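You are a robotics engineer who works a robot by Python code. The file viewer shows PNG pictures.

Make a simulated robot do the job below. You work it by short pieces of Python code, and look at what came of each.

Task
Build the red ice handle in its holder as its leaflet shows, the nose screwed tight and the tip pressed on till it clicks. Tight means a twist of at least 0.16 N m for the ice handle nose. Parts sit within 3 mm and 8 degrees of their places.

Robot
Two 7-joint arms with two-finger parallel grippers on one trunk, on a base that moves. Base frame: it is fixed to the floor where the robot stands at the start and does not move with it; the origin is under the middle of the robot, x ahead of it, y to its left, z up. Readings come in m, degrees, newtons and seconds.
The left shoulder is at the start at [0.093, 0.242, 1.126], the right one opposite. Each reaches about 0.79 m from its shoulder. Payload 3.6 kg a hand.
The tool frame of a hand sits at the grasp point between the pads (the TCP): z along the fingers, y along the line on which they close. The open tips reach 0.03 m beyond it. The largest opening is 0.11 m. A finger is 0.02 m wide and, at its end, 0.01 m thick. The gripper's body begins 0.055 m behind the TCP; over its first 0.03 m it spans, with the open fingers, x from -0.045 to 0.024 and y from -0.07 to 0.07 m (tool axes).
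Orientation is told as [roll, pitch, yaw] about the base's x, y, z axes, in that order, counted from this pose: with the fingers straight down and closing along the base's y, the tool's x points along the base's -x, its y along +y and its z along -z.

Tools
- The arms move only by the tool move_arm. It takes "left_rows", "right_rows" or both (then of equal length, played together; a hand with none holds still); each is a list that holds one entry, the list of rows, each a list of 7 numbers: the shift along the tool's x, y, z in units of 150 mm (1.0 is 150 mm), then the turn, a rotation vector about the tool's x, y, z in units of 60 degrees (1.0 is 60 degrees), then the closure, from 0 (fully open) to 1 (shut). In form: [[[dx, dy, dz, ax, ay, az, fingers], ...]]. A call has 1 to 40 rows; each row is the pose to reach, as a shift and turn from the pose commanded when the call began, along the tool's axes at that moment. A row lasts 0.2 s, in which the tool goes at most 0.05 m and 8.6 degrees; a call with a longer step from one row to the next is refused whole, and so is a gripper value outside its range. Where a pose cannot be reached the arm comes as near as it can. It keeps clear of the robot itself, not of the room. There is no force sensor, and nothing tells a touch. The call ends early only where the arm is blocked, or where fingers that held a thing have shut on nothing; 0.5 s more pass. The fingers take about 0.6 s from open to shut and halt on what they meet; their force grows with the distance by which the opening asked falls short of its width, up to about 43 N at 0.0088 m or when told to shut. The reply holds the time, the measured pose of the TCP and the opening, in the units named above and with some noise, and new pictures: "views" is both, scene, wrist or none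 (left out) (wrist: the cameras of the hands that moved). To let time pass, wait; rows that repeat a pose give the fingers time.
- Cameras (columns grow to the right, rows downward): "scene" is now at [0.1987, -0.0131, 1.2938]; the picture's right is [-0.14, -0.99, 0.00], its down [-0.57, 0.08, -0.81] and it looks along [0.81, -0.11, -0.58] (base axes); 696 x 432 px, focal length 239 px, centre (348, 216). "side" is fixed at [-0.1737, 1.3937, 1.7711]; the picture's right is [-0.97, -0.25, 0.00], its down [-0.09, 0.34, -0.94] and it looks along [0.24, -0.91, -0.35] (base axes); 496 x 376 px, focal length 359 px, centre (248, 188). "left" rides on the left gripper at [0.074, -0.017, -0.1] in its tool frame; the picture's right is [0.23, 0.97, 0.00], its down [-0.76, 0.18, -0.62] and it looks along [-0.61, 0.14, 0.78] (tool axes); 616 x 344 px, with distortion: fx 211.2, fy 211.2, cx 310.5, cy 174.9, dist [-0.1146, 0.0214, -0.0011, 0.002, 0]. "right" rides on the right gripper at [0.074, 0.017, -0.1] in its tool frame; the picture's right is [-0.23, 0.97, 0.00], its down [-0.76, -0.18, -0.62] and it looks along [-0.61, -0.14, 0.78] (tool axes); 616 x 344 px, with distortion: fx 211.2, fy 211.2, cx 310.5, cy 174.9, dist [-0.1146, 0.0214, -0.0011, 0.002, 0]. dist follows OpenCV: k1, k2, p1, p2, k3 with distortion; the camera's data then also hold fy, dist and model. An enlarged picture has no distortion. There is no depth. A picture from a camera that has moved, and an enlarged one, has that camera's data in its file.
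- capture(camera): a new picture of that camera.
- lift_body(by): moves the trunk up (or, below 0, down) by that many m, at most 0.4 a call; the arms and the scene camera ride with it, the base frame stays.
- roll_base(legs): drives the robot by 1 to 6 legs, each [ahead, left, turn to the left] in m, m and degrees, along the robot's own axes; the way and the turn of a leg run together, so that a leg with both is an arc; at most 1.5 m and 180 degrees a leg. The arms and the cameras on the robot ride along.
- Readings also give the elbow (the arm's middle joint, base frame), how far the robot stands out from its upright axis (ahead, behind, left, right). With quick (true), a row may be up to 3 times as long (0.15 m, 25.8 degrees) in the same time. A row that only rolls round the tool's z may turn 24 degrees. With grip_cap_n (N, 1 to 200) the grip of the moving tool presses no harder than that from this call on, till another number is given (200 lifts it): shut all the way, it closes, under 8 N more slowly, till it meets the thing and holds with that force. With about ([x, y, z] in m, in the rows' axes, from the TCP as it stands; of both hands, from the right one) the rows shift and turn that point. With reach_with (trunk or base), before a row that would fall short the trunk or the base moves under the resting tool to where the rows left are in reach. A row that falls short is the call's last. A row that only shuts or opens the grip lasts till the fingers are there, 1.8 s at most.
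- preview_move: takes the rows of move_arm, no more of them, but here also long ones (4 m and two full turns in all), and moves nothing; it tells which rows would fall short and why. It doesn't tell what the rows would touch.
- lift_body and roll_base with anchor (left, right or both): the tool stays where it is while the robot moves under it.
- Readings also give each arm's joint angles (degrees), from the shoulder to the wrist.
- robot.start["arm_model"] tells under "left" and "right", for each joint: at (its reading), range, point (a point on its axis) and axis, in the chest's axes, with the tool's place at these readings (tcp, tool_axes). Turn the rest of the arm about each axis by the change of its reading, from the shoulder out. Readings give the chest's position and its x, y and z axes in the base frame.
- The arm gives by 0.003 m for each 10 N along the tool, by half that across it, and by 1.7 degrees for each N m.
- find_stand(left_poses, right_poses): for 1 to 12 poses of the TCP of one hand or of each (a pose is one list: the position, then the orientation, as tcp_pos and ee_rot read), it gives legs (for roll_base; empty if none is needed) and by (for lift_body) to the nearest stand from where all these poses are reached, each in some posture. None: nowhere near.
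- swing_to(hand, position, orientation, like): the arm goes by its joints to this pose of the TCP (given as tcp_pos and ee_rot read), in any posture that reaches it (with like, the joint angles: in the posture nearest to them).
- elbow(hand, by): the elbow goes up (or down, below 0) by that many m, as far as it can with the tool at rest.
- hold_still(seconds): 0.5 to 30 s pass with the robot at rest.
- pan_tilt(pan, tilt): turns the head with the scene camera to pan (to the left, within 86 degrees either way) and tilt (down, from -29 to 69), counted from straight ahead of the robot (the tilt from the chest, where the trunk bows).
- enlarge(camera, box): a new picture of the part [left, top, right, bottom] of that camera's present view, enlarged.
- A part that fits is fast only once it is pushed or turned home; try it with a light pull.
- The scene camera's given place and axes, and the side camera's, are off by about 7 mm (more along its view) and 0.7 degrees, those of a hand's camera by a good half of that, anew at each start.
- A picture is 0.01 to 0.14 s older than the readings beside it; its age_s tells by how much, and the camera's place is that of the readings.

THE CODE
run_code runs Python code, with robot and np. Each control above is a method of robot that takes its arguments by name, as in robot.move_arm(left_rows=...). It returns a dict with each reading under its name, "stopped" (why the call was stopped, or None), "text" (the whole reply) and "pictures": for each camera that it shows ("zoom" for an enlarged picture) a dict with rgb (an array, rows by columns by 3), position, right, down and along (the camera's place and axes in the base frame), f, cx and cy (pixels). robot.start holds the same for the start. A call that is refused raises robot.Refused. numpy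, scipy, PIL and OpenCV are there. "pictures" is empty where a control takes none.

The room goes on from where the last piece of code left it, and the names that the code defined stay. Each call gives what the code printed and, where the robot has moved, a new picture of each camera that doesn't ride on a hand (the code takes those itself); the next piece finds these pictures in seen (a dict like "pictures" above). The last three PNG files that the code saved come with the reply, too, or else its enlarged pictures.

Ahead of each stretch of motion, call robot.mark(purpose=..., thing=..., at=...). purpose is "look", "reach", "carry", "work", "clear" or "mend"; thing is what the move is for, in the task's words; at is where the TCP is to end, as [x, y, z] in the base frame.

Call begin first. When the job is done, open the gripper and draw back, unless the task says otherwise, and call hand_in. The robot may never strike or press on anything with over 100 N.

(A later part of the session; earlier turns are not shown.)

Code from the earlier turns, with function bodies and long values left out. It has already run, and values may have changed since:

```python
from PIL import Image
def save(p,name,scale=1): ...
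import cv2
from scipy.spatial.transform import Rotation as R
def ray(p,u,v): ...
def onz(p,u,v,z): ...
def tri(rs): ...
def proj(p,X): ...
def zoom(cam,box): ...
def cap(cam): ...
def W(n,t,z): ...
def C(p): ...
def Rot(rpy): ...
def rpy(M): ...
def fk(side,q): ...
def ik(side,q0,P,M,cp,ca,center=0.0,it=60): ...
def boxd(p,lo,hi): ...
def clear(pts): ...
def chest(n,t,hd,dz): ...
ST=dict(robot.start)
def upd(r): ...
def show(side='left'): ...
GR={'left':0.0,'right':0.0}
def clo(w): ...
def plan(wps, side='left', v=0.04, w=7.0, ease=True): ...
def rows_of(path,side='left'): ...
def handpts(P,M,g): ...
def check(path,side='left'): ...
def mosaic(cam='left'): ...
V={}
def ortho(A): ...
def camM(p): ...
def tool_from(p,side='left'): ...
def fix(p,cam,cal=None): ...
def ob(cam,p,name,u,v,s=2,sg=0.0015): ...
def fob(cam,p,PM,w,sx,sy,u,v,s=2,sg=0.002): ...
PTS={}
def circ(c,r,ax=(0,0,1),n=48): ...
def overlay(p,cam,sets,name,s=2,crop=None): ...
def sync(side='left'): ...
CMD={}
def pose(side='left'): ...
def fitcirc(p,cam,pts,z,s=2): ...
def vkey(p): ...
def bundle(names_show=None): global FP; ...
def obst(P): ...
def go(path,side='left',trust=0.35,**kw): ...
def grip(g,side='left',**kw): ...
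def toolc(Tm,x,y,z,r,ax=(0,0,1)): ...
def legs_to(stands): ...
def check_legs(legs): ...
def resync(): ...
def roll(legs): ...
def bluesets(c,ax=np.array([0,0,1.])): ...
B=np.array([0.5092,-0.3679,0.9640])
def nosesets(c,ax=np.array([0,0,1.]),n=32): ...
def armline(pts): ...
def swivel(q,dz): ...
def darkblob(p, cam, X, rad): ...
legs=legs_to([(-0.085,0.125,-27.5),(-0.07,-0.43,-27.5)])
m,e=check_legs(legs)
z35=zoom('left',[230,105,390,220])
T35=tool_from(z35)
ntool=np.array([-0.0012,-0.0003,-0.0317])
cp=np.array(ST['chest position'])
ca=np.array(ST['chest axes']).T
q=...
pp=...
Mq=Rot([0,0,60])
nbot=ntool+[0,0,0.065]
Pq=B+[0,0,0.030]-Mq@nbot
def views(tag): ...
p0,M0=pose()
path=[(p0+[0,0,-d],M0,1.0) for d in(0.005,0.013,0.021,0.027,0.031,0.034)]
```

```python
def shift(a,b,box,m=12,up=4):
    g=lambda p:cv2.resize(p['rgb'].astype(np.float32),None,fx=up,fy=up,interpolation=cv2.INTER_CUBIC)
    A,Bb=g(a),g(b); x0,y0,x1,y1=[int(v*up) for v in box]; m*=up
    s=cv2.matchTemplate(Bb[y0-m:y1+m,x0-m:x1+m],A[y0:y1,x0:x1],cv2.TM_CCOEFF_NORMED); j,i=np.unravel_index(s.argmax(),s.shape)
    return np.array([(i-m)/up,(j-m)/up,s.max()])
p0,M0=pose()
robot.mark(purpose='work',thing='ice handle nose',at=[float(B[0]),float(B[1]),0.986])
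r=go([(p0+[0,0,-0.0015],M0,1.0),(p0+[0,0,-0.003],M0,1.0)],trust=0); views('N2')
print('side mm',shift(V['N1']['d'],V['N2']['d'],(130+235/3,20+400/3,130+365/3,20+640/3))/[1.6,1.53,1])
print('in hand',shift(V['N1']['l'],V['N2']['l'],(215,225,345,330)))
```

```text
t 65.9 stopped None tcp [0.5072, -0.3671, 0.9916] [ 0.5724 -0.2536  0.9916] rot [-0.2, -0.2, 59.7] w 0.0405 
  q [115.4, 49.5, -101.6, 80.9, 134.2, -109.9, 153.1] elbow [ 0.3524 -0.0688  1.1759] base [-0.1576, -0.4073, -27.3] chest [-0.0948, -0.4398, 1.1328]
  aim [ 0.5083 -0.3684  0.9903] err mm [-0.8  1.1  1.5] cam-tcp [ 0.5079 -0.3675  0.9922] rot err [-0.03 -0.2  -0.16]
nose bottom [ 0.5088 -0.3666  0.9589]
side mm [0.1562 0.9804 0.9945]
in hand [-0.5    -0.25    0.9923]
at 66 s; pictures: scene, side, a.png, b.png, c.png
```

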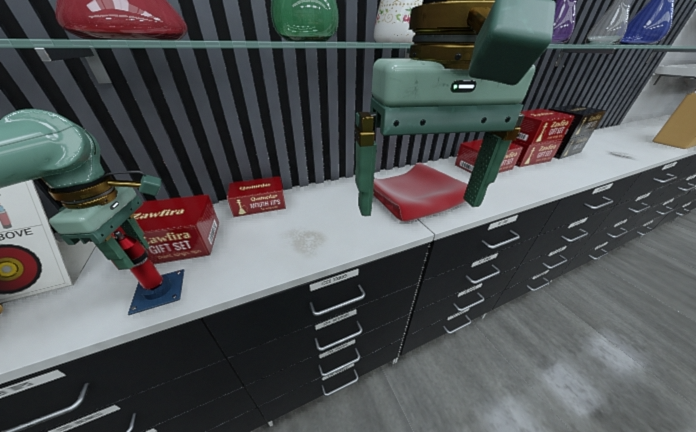

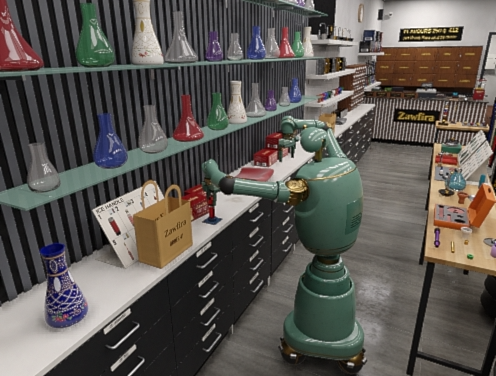

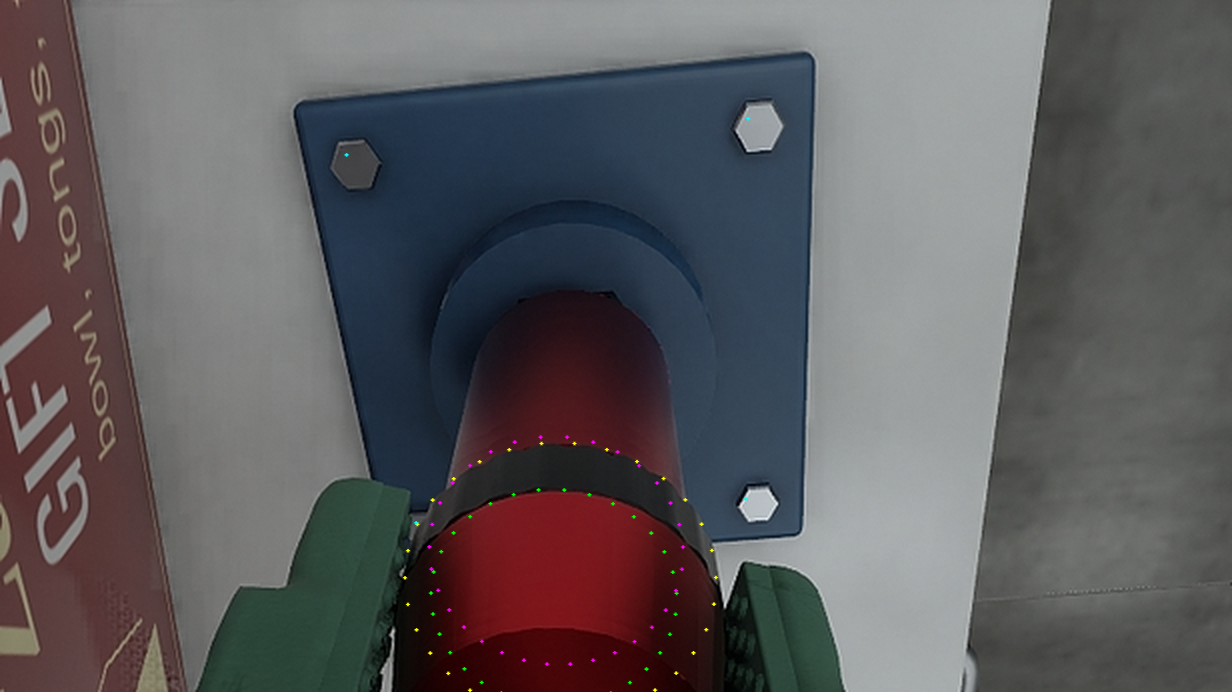

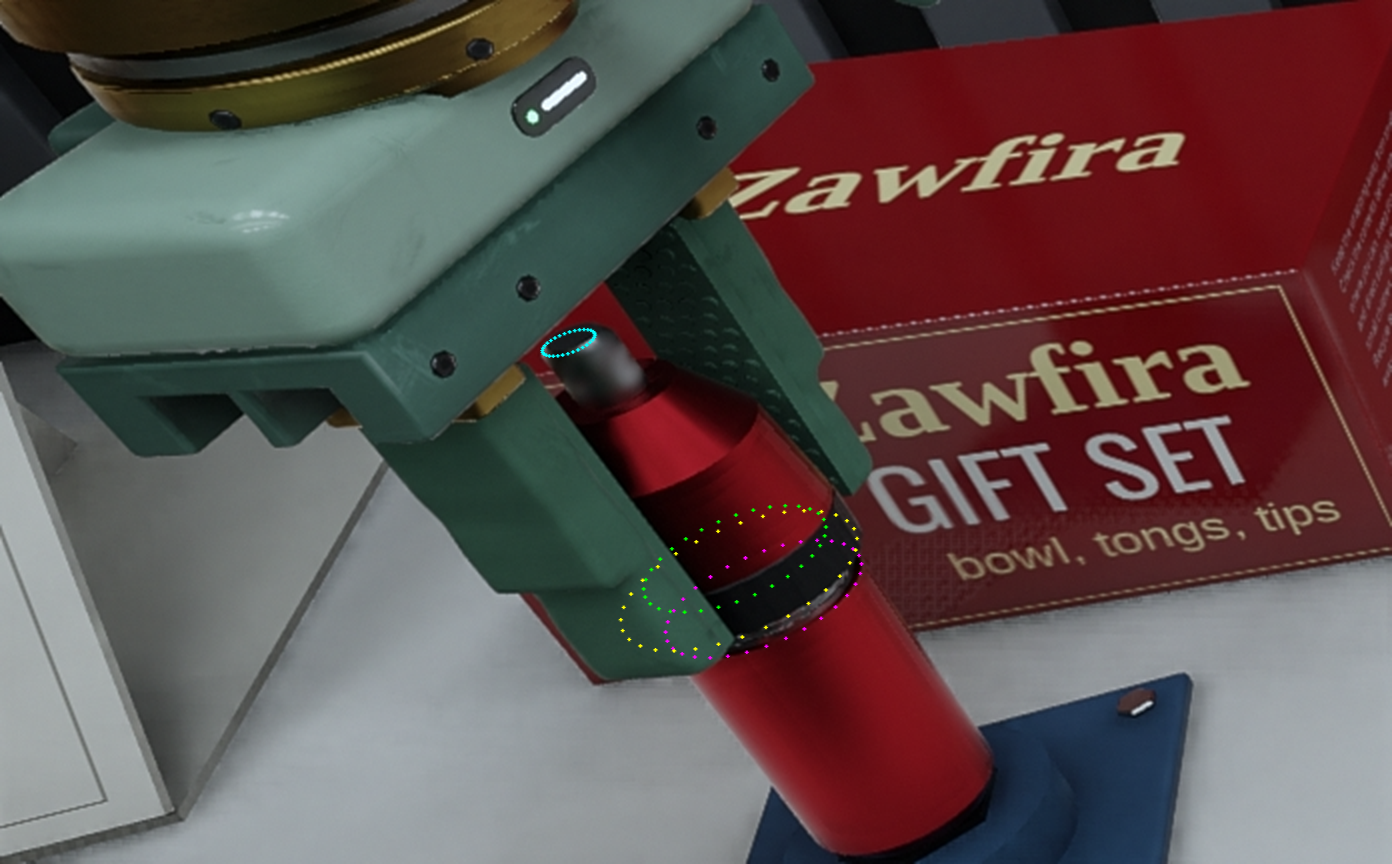

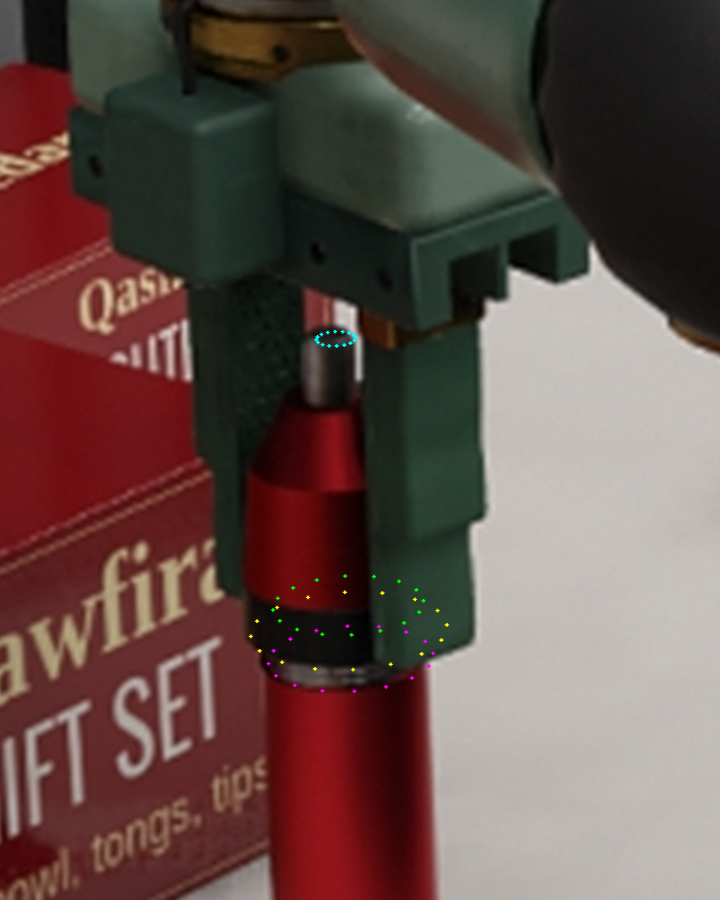

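```python
def twist_rows(deg,dz,g,step=20):
    n=int(np.ceil(abs(deg)/step))+1; wt=np.ones(n); wt[0]=wt[-1]=0.5; s=np.cumsum(wt)/wt.sum()
    return [[0,0,float(dz*x/0.15),0,0,float(deg*x/60),float(g)] for x in s]
def twist(deg,dz,g,about,step=20,pre=[],post=[],**kw):
    rows=[[0,0,0,0,0,0,x] for x in pre]+twist_rows(deg,dz,g,step); rows+=[rows[-1][:6]+[x] for x in post]
    p0,M0=pose(); r=upd(robot.move_arm(left_rows=[rows],about=list(map(float,about)),**kw)); GR['left']=rows[-1][6]; show()
    M1=M0@R.from_euler('z',deg,degrees=True).as_matrix(); p1=p0+M0@(np.array(about)+[0,0,dz])-M1@np.array(about)
    P,M=sync(); Pm=(P+np.array(ST['left_tcp_pos']))/2; Mm=ortho(M+Rot(ST['left_ee_rot']))
    print('  aim',p1,rpy(M1).round(2),'err',((Pm-p1)*1000).round(1),R.from_matrix(Mm@M1.T).as_rotvec(degrees=True).round(2))
    CMD['left']=(Pm,Mm) if r['stopped'] else (p1,M1)
    if r['stopped']: print(r['text'])
    return r
ab=[-0.0012,-0.0002,0]
pv=robot.preview_move(left_rows=[twist_rows(300,0.002,1.0)],about=ab)['text']; print(pv)
if 'every row' in pv:
    r=twist(300,0.002,1.0,ab); views('N3')
    print('in hand',shift(V['N2']['l'],V['N3']['l'],(215,225,345,330)))
```

```text
every row is in reach
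t 69.6 stopped None tcp [0.509, -0.3683, 0.9903] [ 0.5745 -0.2544  0.9903] rot [0.2, -0.1, 120.3] w 0.0405 
  q [86.6, 45.3, -54.9, 80.3, 133.0, -145.7, -125.2] elbow [ 0.3613 -0.0832  1.0829] base [-0.1576, -0.4073, -27.3] chest [-0.094, -0.4397, 1.1308]
  aim [ 0.5095 -0.3686  0.9883] [ -0.07  -0.03 119.99] err [0.3 0.6 2.4] [-0.05  0.28  0.29]
nose bottom [ 0.5102 -0.3667  0.9579]
in hand [0.     1.     0.6224]
at 70 s; pictures: scene, side, a.png, b.png, c.png
```

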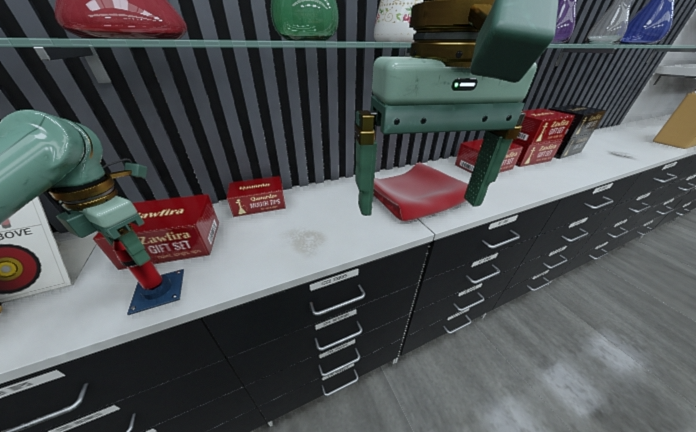

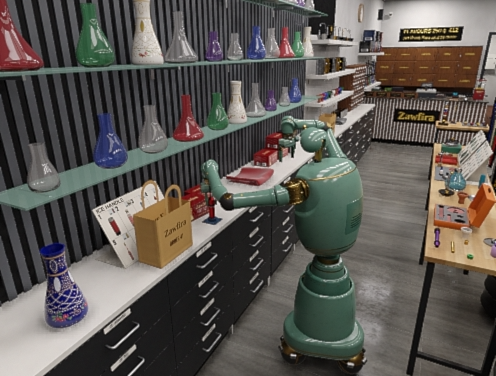

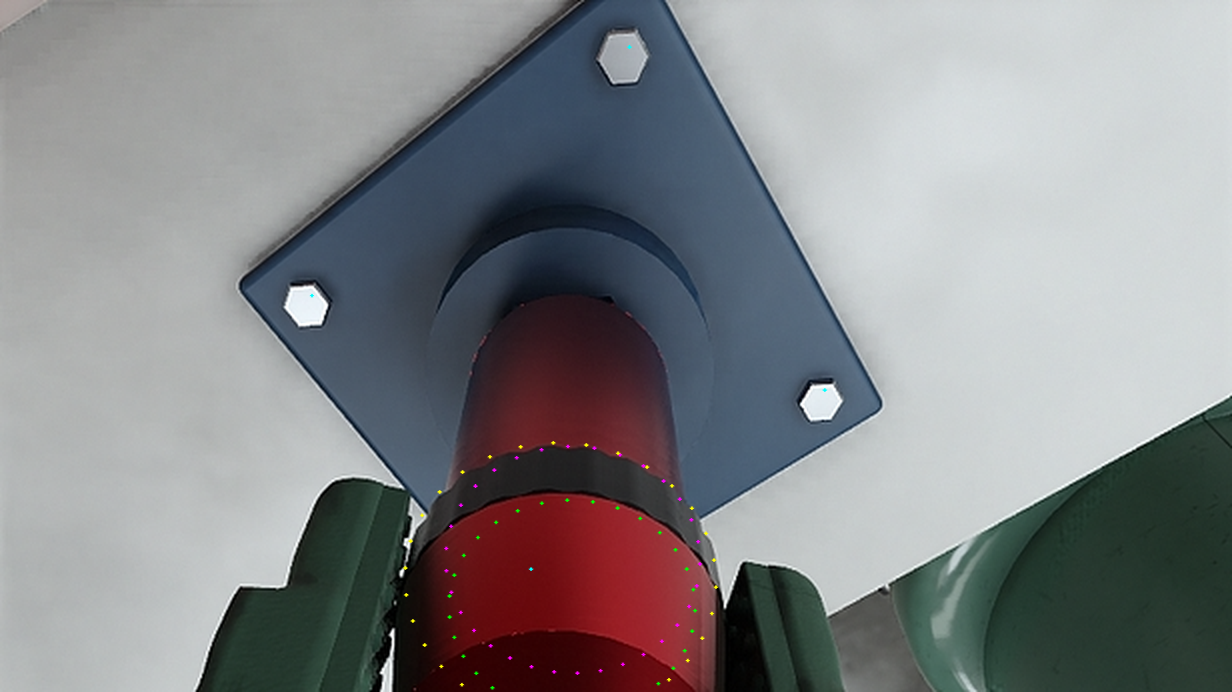

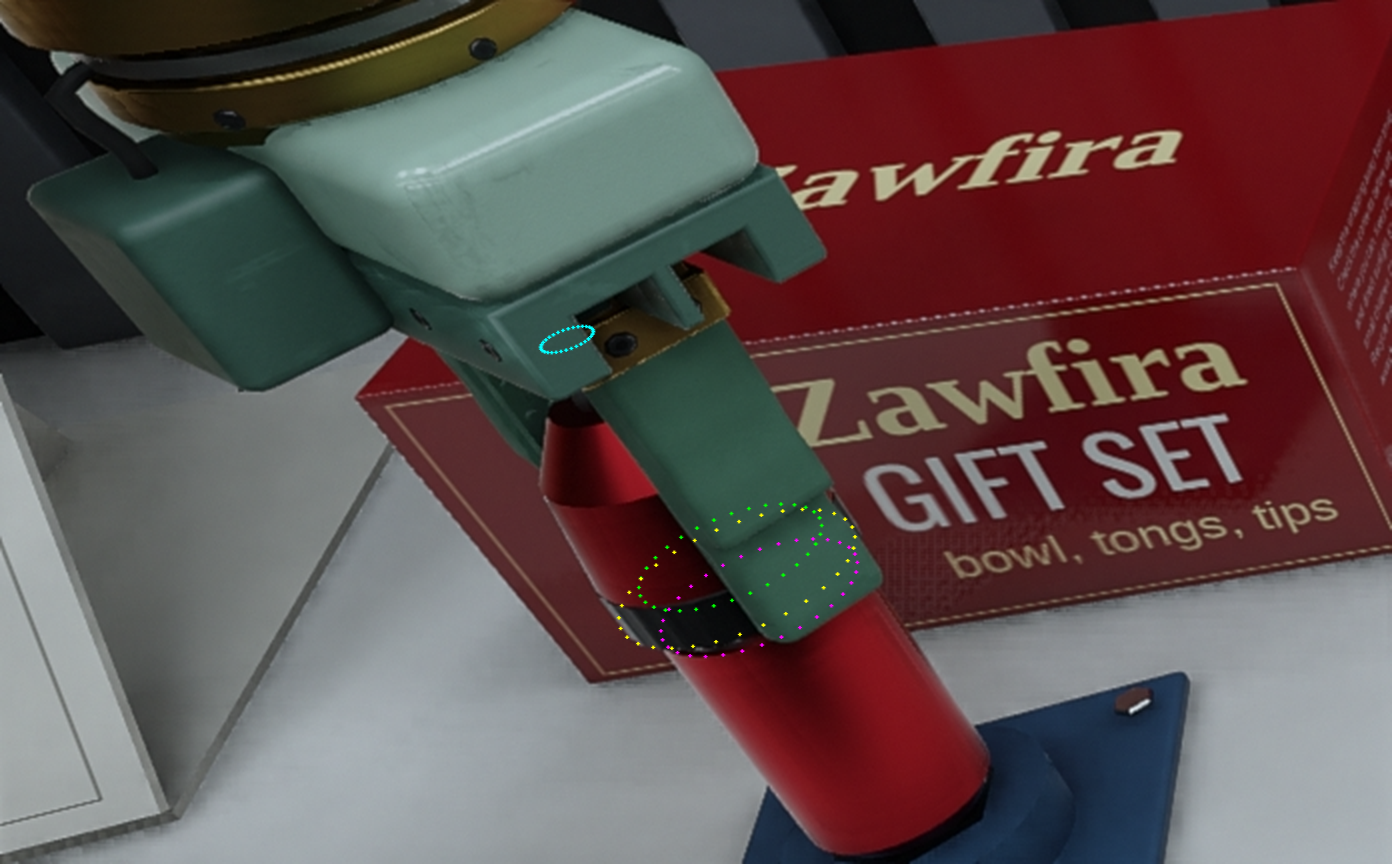

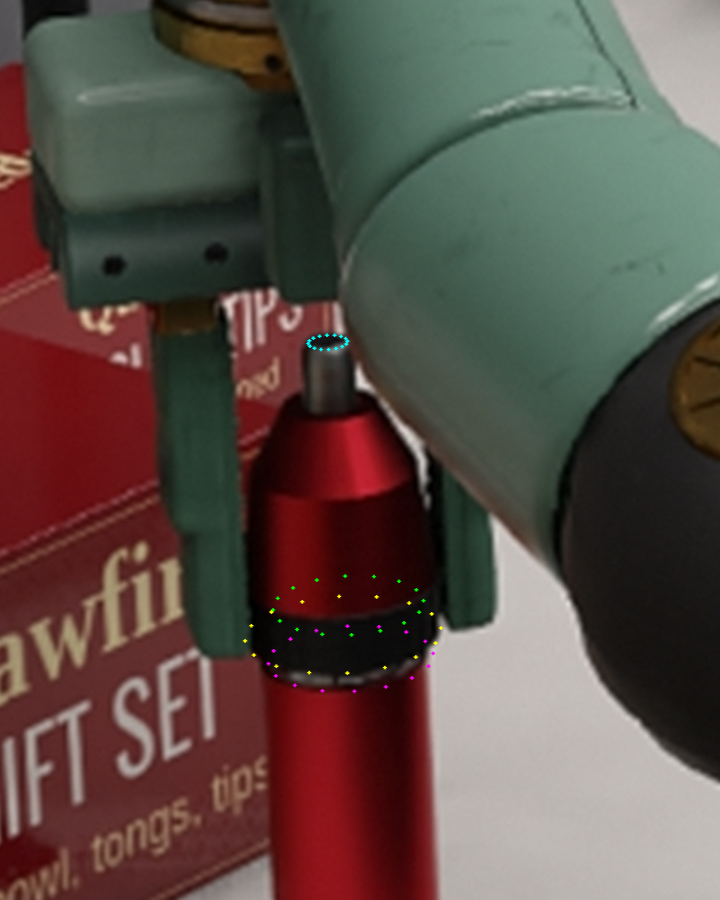

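```python
def knurl(): return zoom('left',[265,112,350,160])
def sidez(): return zoom('side',[185,180,239,221])
def strip(ps,name,crop,s,horizontal=True,gamma=0.6):
    ims=[np.array(Image.fromarray((255*(p['rgb'][crop[1]:crop[3],crop[0]:crop[2]]/255.)**gamma).astype(np.uint8)).resize(((crop[2]-crop[0])*s,(crop[3]-crop[1])*s),Image.LANCZOS)) for p in ps]
    Image.fromarray(np.hstack(ims) if horizontal else np.vstack(ims)).save(name)
go_=clo(0.056)
r=twist(-303,-0.0012,go_,ab,step=23,pre=[go_,go_])
views('N4'); D4=sidez()
r=grip(1.0); K4=knurl(); 
z36=zoom('left',[230,105,390,220]); T36=tool_from(z36); overlay(z36,'left',nosesets(T36[0]+T36[1]@[0,0,-0.0325],-T36[1][:,2]),'a.png',2)
strip([V['N2']['d'],V['N3']['d'],D4,sidez()],'c.png',(200,115,290,270),4)
print(robot.preview_move(left_rows=[twist_rows(335,0.002,1.0)])['text'])
```

```text
t 73.6 stopped None tcp [0.508, -0.3674, 0.99] [ 0.5733 -0.2538  0.99  ] rot [0.0, -0.2, 63.1] w 0.0564 
  q [124.6, 47.4, -116.7, 81.0, 137.7, -100.5, 150.5] elbow [ 0.3476 -0.0742  1.2016] base [-0.1576, -0.4073, -27.3] chest [-0.0938, -0.4395, 1.1312]
  aim [ 0.5084 -0.3685  0.9895] [-0.01 -0.08 62.99] err [-0.2  0.5  0.7] [ 0.12 -0.05  0.12]
nose bottom [ 0.5093 -0.3674  0.9572]
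t 75.2 stopped None tcp [0.5073, -0.3673, 0.9873] [ 0.5726 -0.2538  0.9873] rot [0.1, -0.2, 63.2] w 0.0403 
  q [124.5, 47.4, -116.7, 80.8, 137.8, -100.7, 150.5] elbow [ 0.3476 -0.0742  1.2016] base [-0.1576, -0.4073, -27.3] chest [-0.0936, -0.4396, 1.1312]
every row is in reach
at 75 s; pictures: scene, side, b.png, a.png, c.png
```

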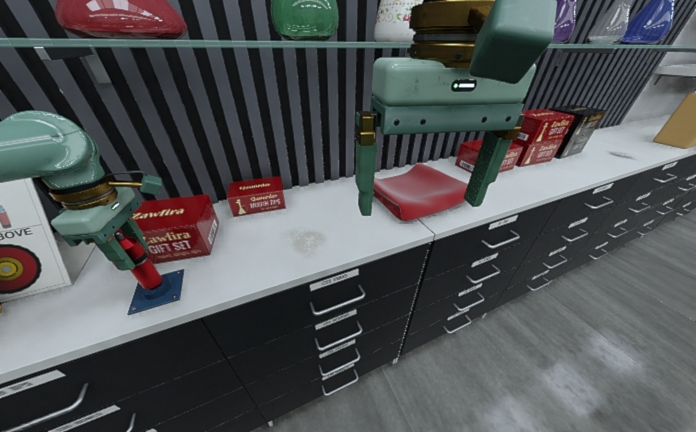

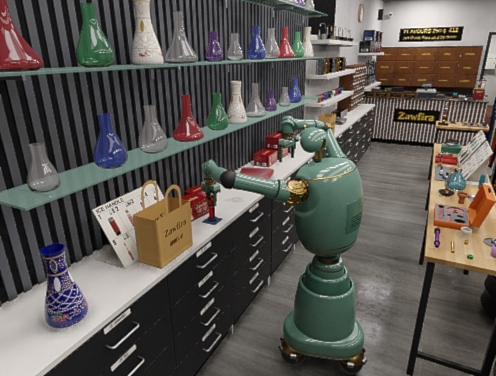

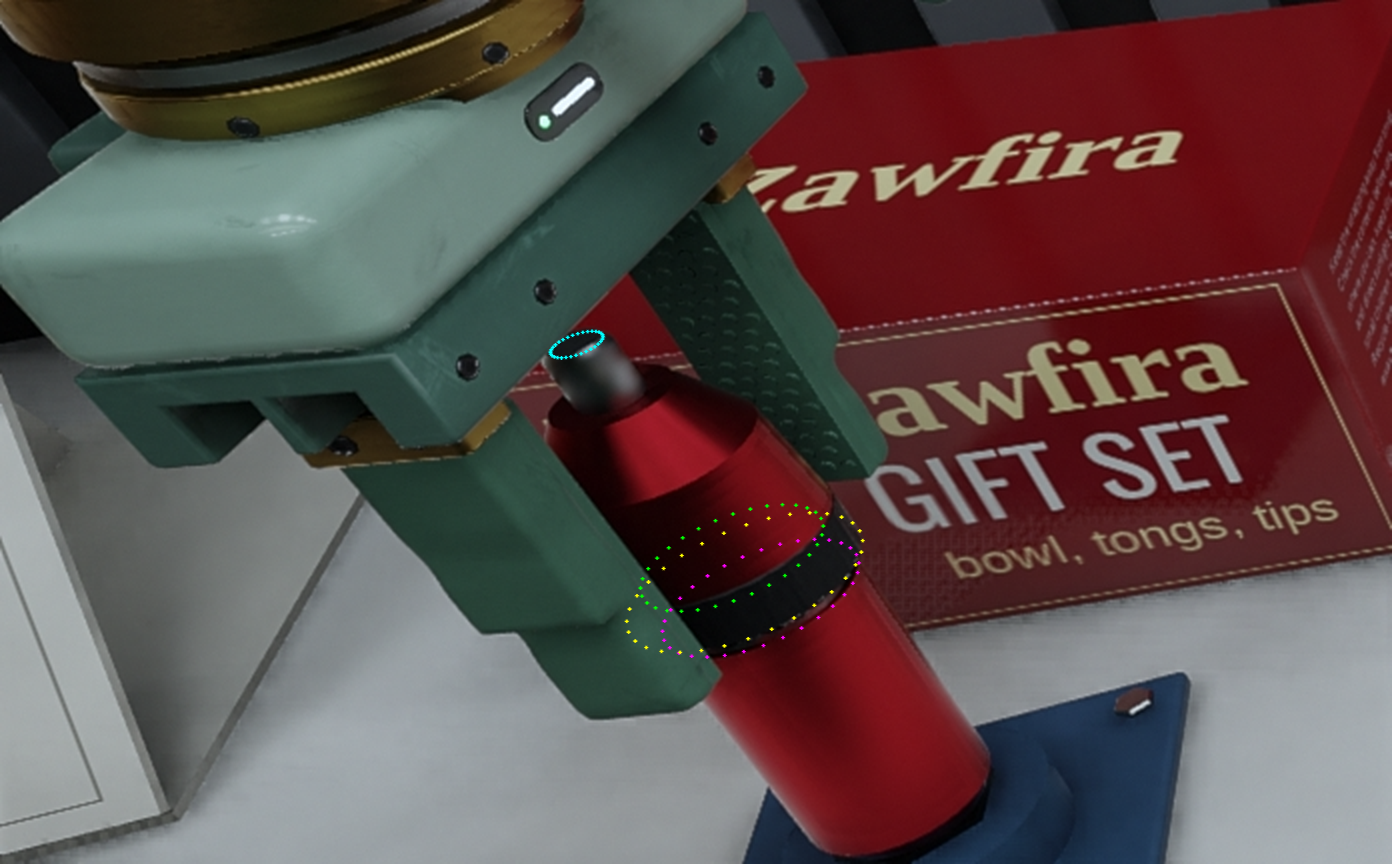

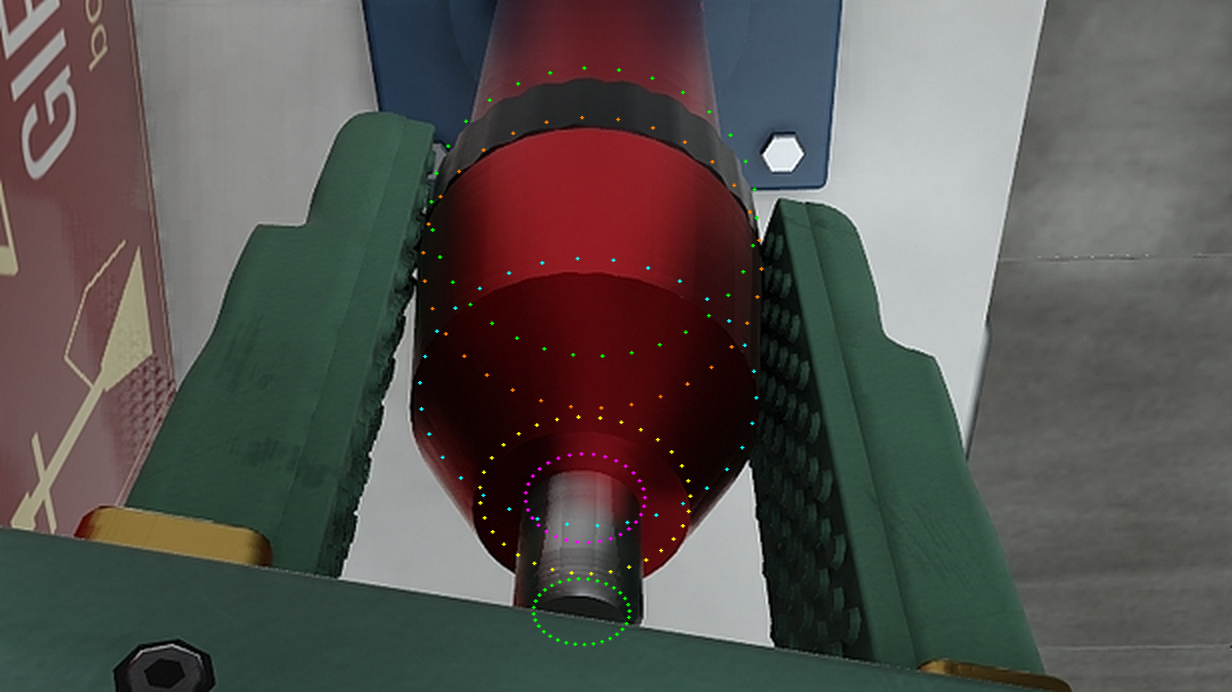

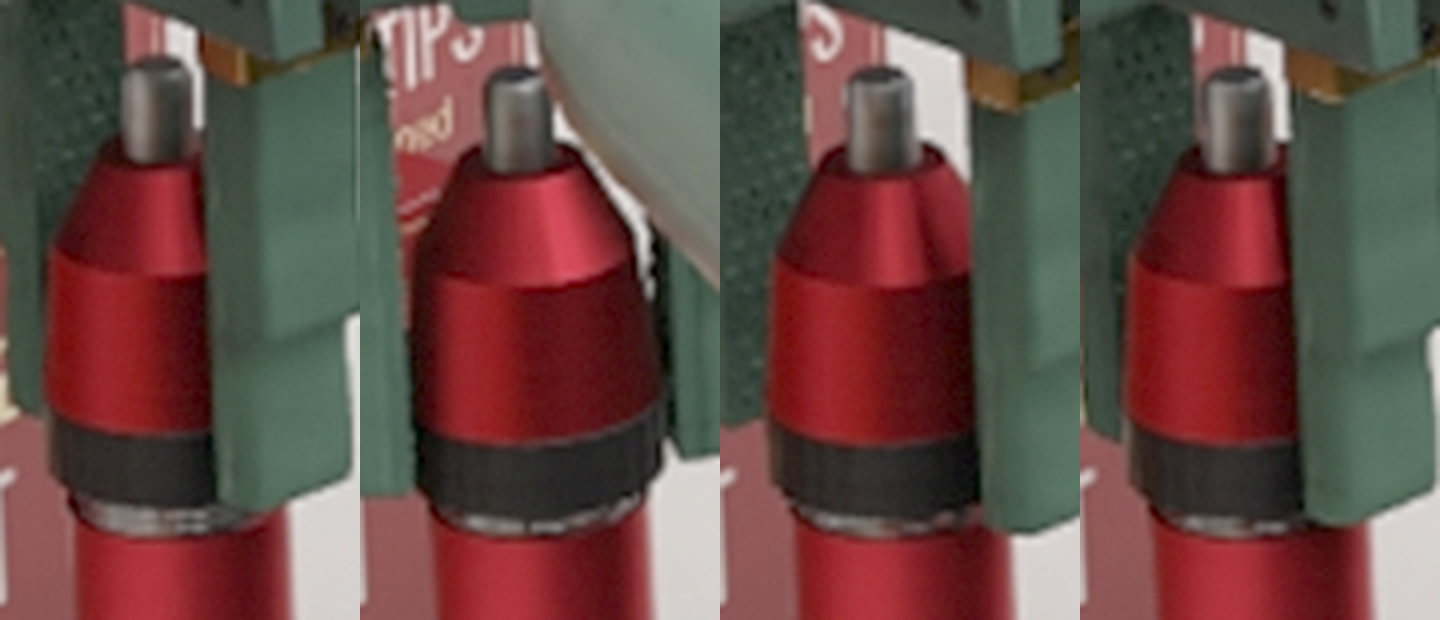

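```python
r=twist(335,0.002,1.0,ab); K5=knurl(); D5=sidez(); V['N5']=dict(full=cap('left'))
strip([K4,K5],'a.png',(100,0,516,200),3,False); strip([V['N2']['d'],D4,D5],'c.png',(200,115,290,270),4); save(V['N5']['full'],'b.png',2)
```

```text
t 79.2 stopped None tcp [0.5074, -0.3672, 0.9872] [ 0.5727 -0.2537  0.9872] rot [0.1, 0.2, 88.0] w 0.0401 
  q [84.9, 44.7, -52.6, 80.7, 132.7, -147.3, -156.4] elbow [ 0.3601 -0.0893  1.0741] base [-0.1576, -0.4073, -27.3] chest [-0.095, -0.4405, 1.1315]
  aim [ 0.5089 -0.3687  0.9875] [-0.04 -0.06 87.99] err [-0.5  1.1  0.2] [-0.22  0.11  0.01]
at 79 s; pictures: scene, side, a.png, c.png, b.png
```

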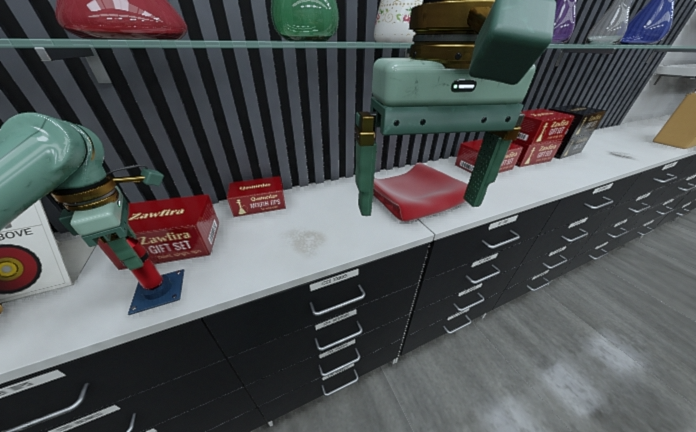

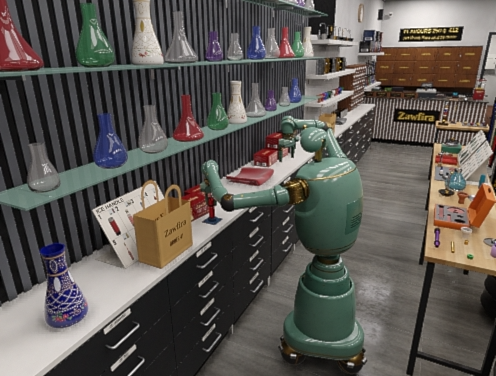

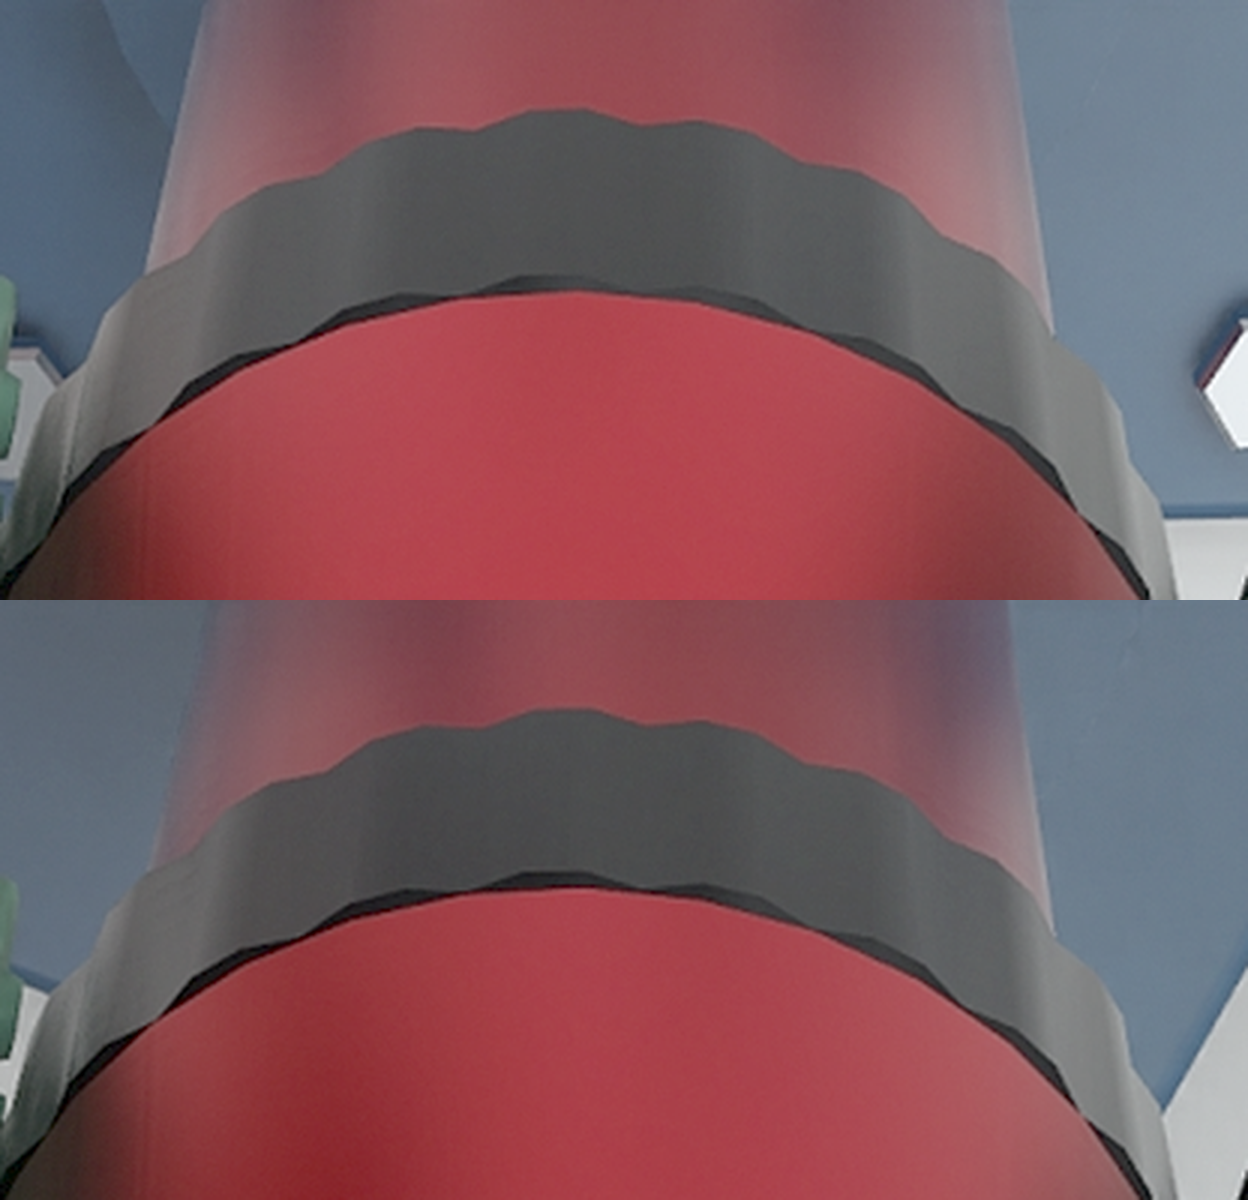

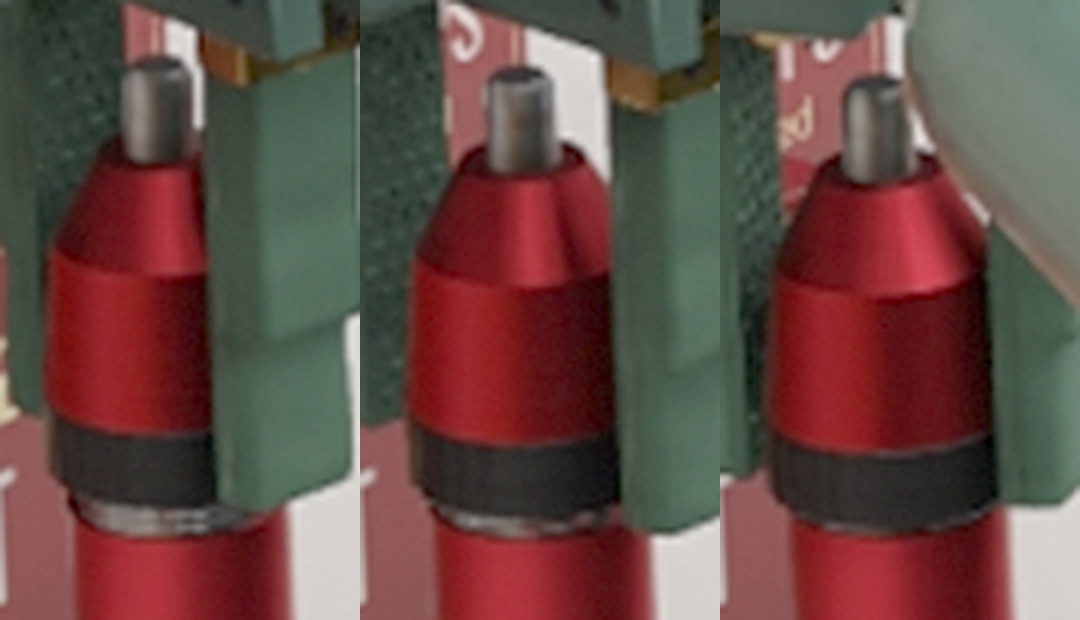

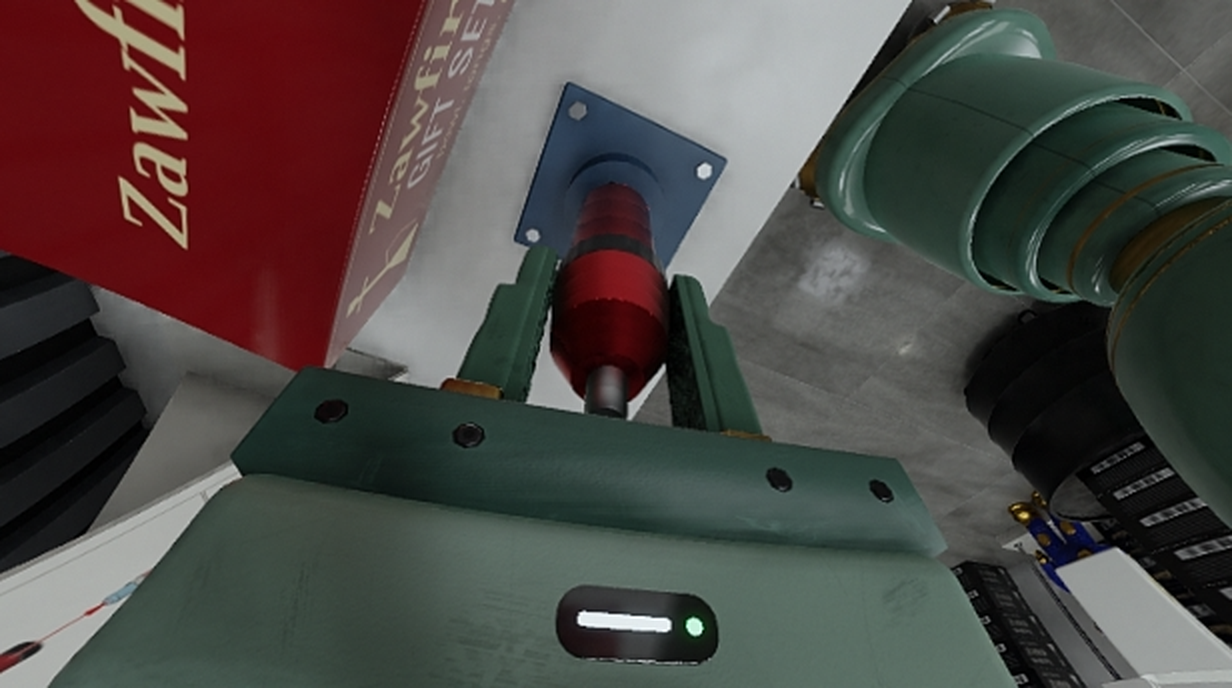

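```python
r=twist(-335,0.0,go_,ab,step=23,pre=[go_,go_])
r=grip(1.0,grip_cap_n=9); K6=knurl(); D6=sidez()
r=twist(335,0.0018,1.0,ab); K7=knurl(); D7=sidez(); V['N7']=dict(full=cap('left'))
strip([K6,K7],'a.png',(100,0,516,200),3,False); strip([D4,D5,D6,D7],'c.png',(200,115,290,270),4)
```

```text
t 83.5 stopped None tcp [0.507, -0.367, 0.9867] [ 0.5722 -0.2536  0.9867] rot [0.3, -0.1, 63.1] w 0.056 
  q [126.2, 46.6, -120.4, 80.8, 138.4, -97.8, 148.6] elbow [ 0.3432 -0.0799  1.2122] base [-0.1576, -0.4073, -27.3] chest [-0.0948, -0.4403, 1.1319]
  aim [ 0.5084 -0.3685  0.9875] [-0.01 -0.08 62.99] err [-0.3  1.2 -0.4] [0.15 0.23 0.09]
t 85.1 stopped None tcp [0.5083, -0.3678, 0.9878] [ 0.5737 -0.2541  0.9878] rot [0.3, -0.1, 63.1] w 0.0395 
  q [126.2, 46.5, -120.3, 80.7, 138.5, -97.9, 148.6] elbow [ 0.348  -0.0788  1.2125] base [-0.1576, -0.4073, -27.3] chest [-0.0947, -0.4403, 1.1319]
t 89.0 stopped None tcp [0.5083, -0.3676, 0.9855] [ 0.5736 -0.2539  0.9855] rot [0.1, -0.2, 88.0] w 0.0393 
  q [84.7, 44.8, -52.9, 80.8, 132.3, -146.9, -156.7] elbow [ 0.3611 -0.085   1.0734] base [-0.1576, -0.4073, -27.3] chest [-0.0947, -0.4403, 1.1314]
  aim [ 0.5089 -0.3687  0.9857] [-0.04 -0.06 87.99] err [-0.7  1.1 -0.2] [0.14 0.06 0.01]
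at 89 s; pictures: scene, side, a.png, c.png
```

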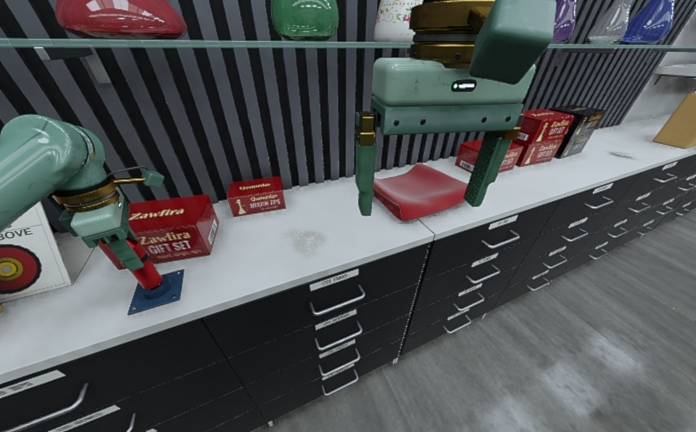

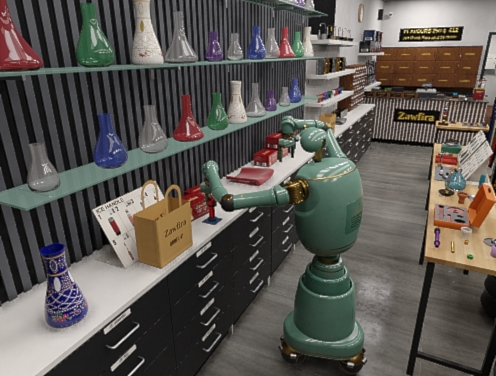

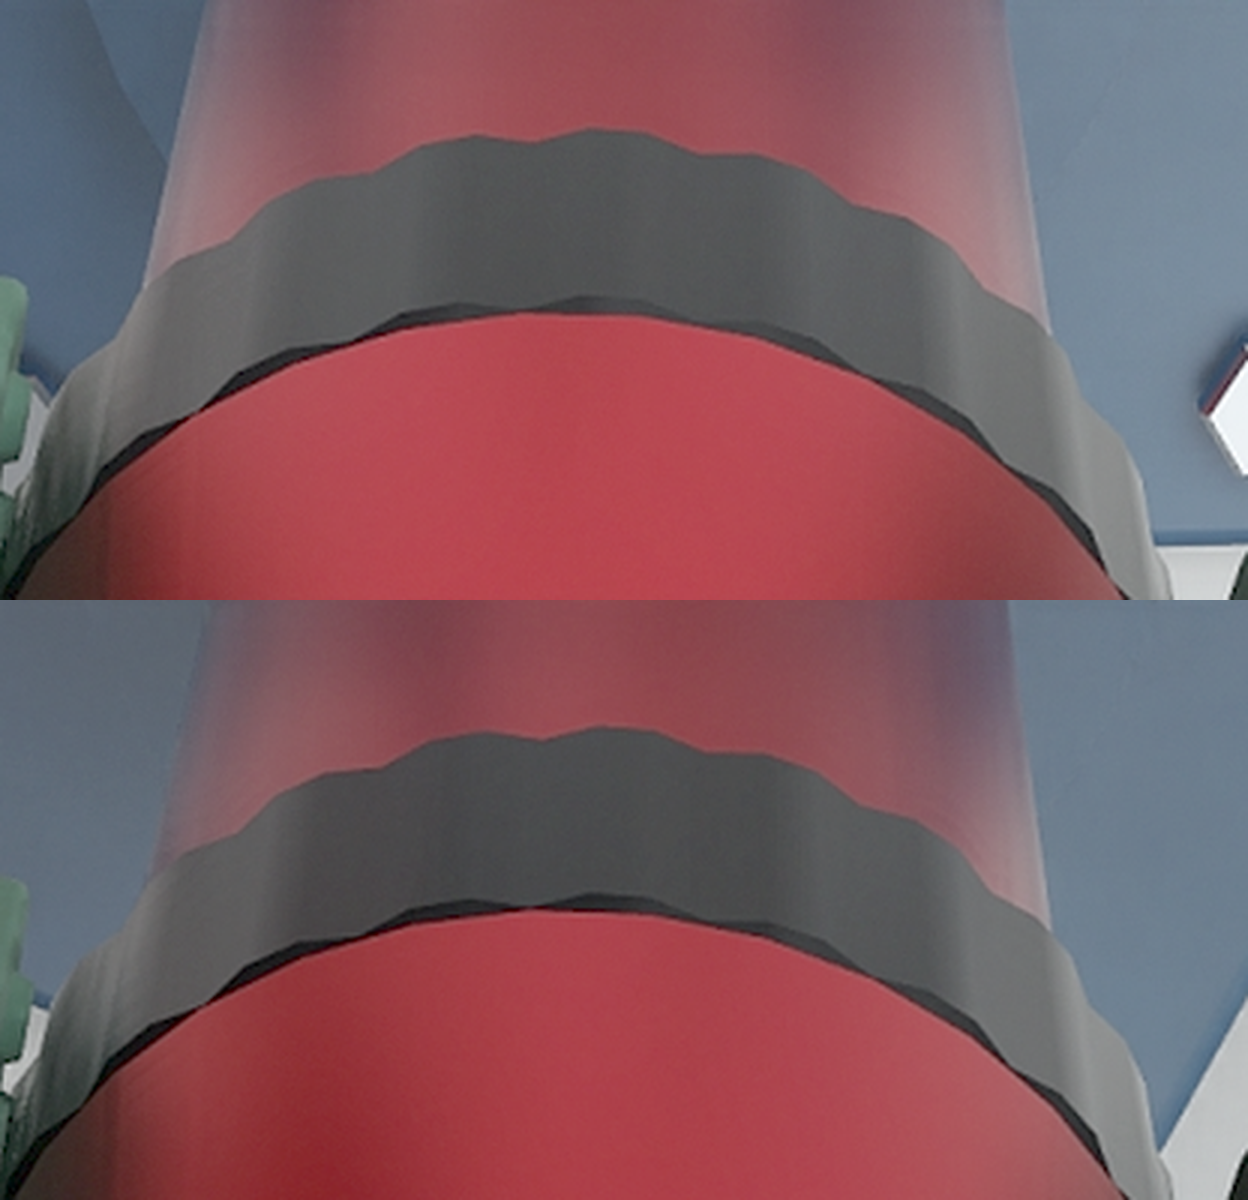

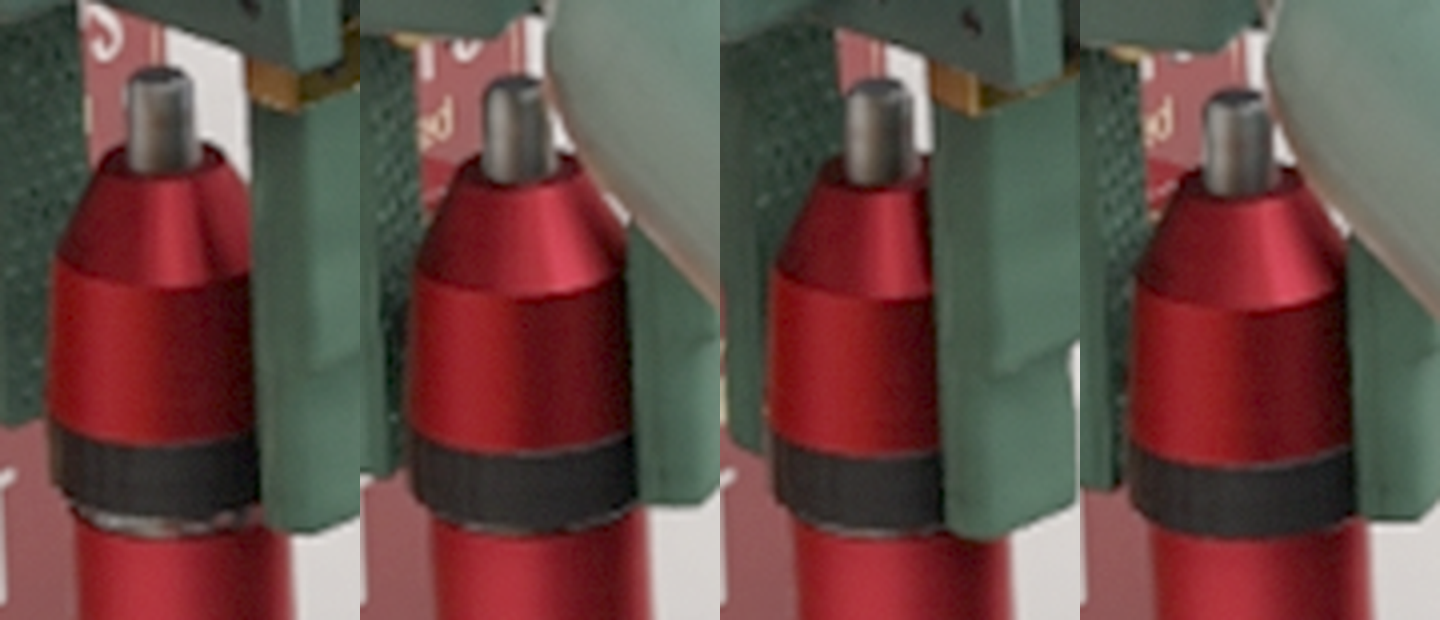

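```python
r=twist(-335,-0.0005,go_,ab,step=23,pre=[go_,go_])
r=grip(1.0,grip_cap_n=9); K8=knurl(); D8=sidez()
r=twist(170,0.0009,1.0,ab,step=16); K9=knurl(); D9=sidez(); V['N9']=dict(full=cap('left'))
strip([K8,K9],'a.png',(100,0,516,200),3,False); strip([D6,D7,D8,D9],'c.png',(200,115,290,270),4); save(V['N9']['full'],'b.png',2)
```

```text
t 93.3 stopped None tcp [0.5085, -0.369, 0.9842] [ 0.5741 -0.2552  0.9842] rot [0.2, -0.1, 63.3] w 0.0562 
  q [125.3, 46.7, -119.1, 80.8, 137.8, -98.5, 149.3] elbow [ 0.3478 -0.0744  1.207 ] base [-0.1576, -0.4073, -27.3] chest [-0.0947, -0.4404, 1.1314]
  aim [ 0.5084 -0.3685  0.9862] [-0.01 -0.08 62.99] err [ 0.2 -1.1 -1.1] [0.11 0.13 0.25]
t 95.3 stopped None tcp [0.508, -0.3685, 0.9859] [ 0.5735 -0.2548  0.9859] rot [0.1, -0.1, 63.2] w 0.0399 
  q [125.4, 47.0, -119.0, 81.0, 137.7, -98.4, 149.3] elbow [ 0.3468 -0.0768  1.2062] base [-0.1576, -0.4073, -27.3] chest [-0.0949, -0.4404, 1.1314]
t 98.1 stopped None tcp [0.5082, -0.3662, 0.9846] [ 0.5732 -0.2525  0.9846] rot [-0.4, 0.0, -106.8] w 0.0399 
  q [105.1, 50.0, -87.0, 80.4, 131.6, -118.6, -8.9] elbow [ 0.3558 -0.0683  1.1454] base [-0.1576, -0.4073, -27.3] chest [-0.094, -0.439, 1.1329]
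  aim [ 0.5096 -0.3664  0.9853] [   0.02    0.07 -107.01] err [-0.7  0.1 -1.3] [0.04 0.42 0.18]
at 98 s; pictures: scene, side, a.png, c.png, b.png
```

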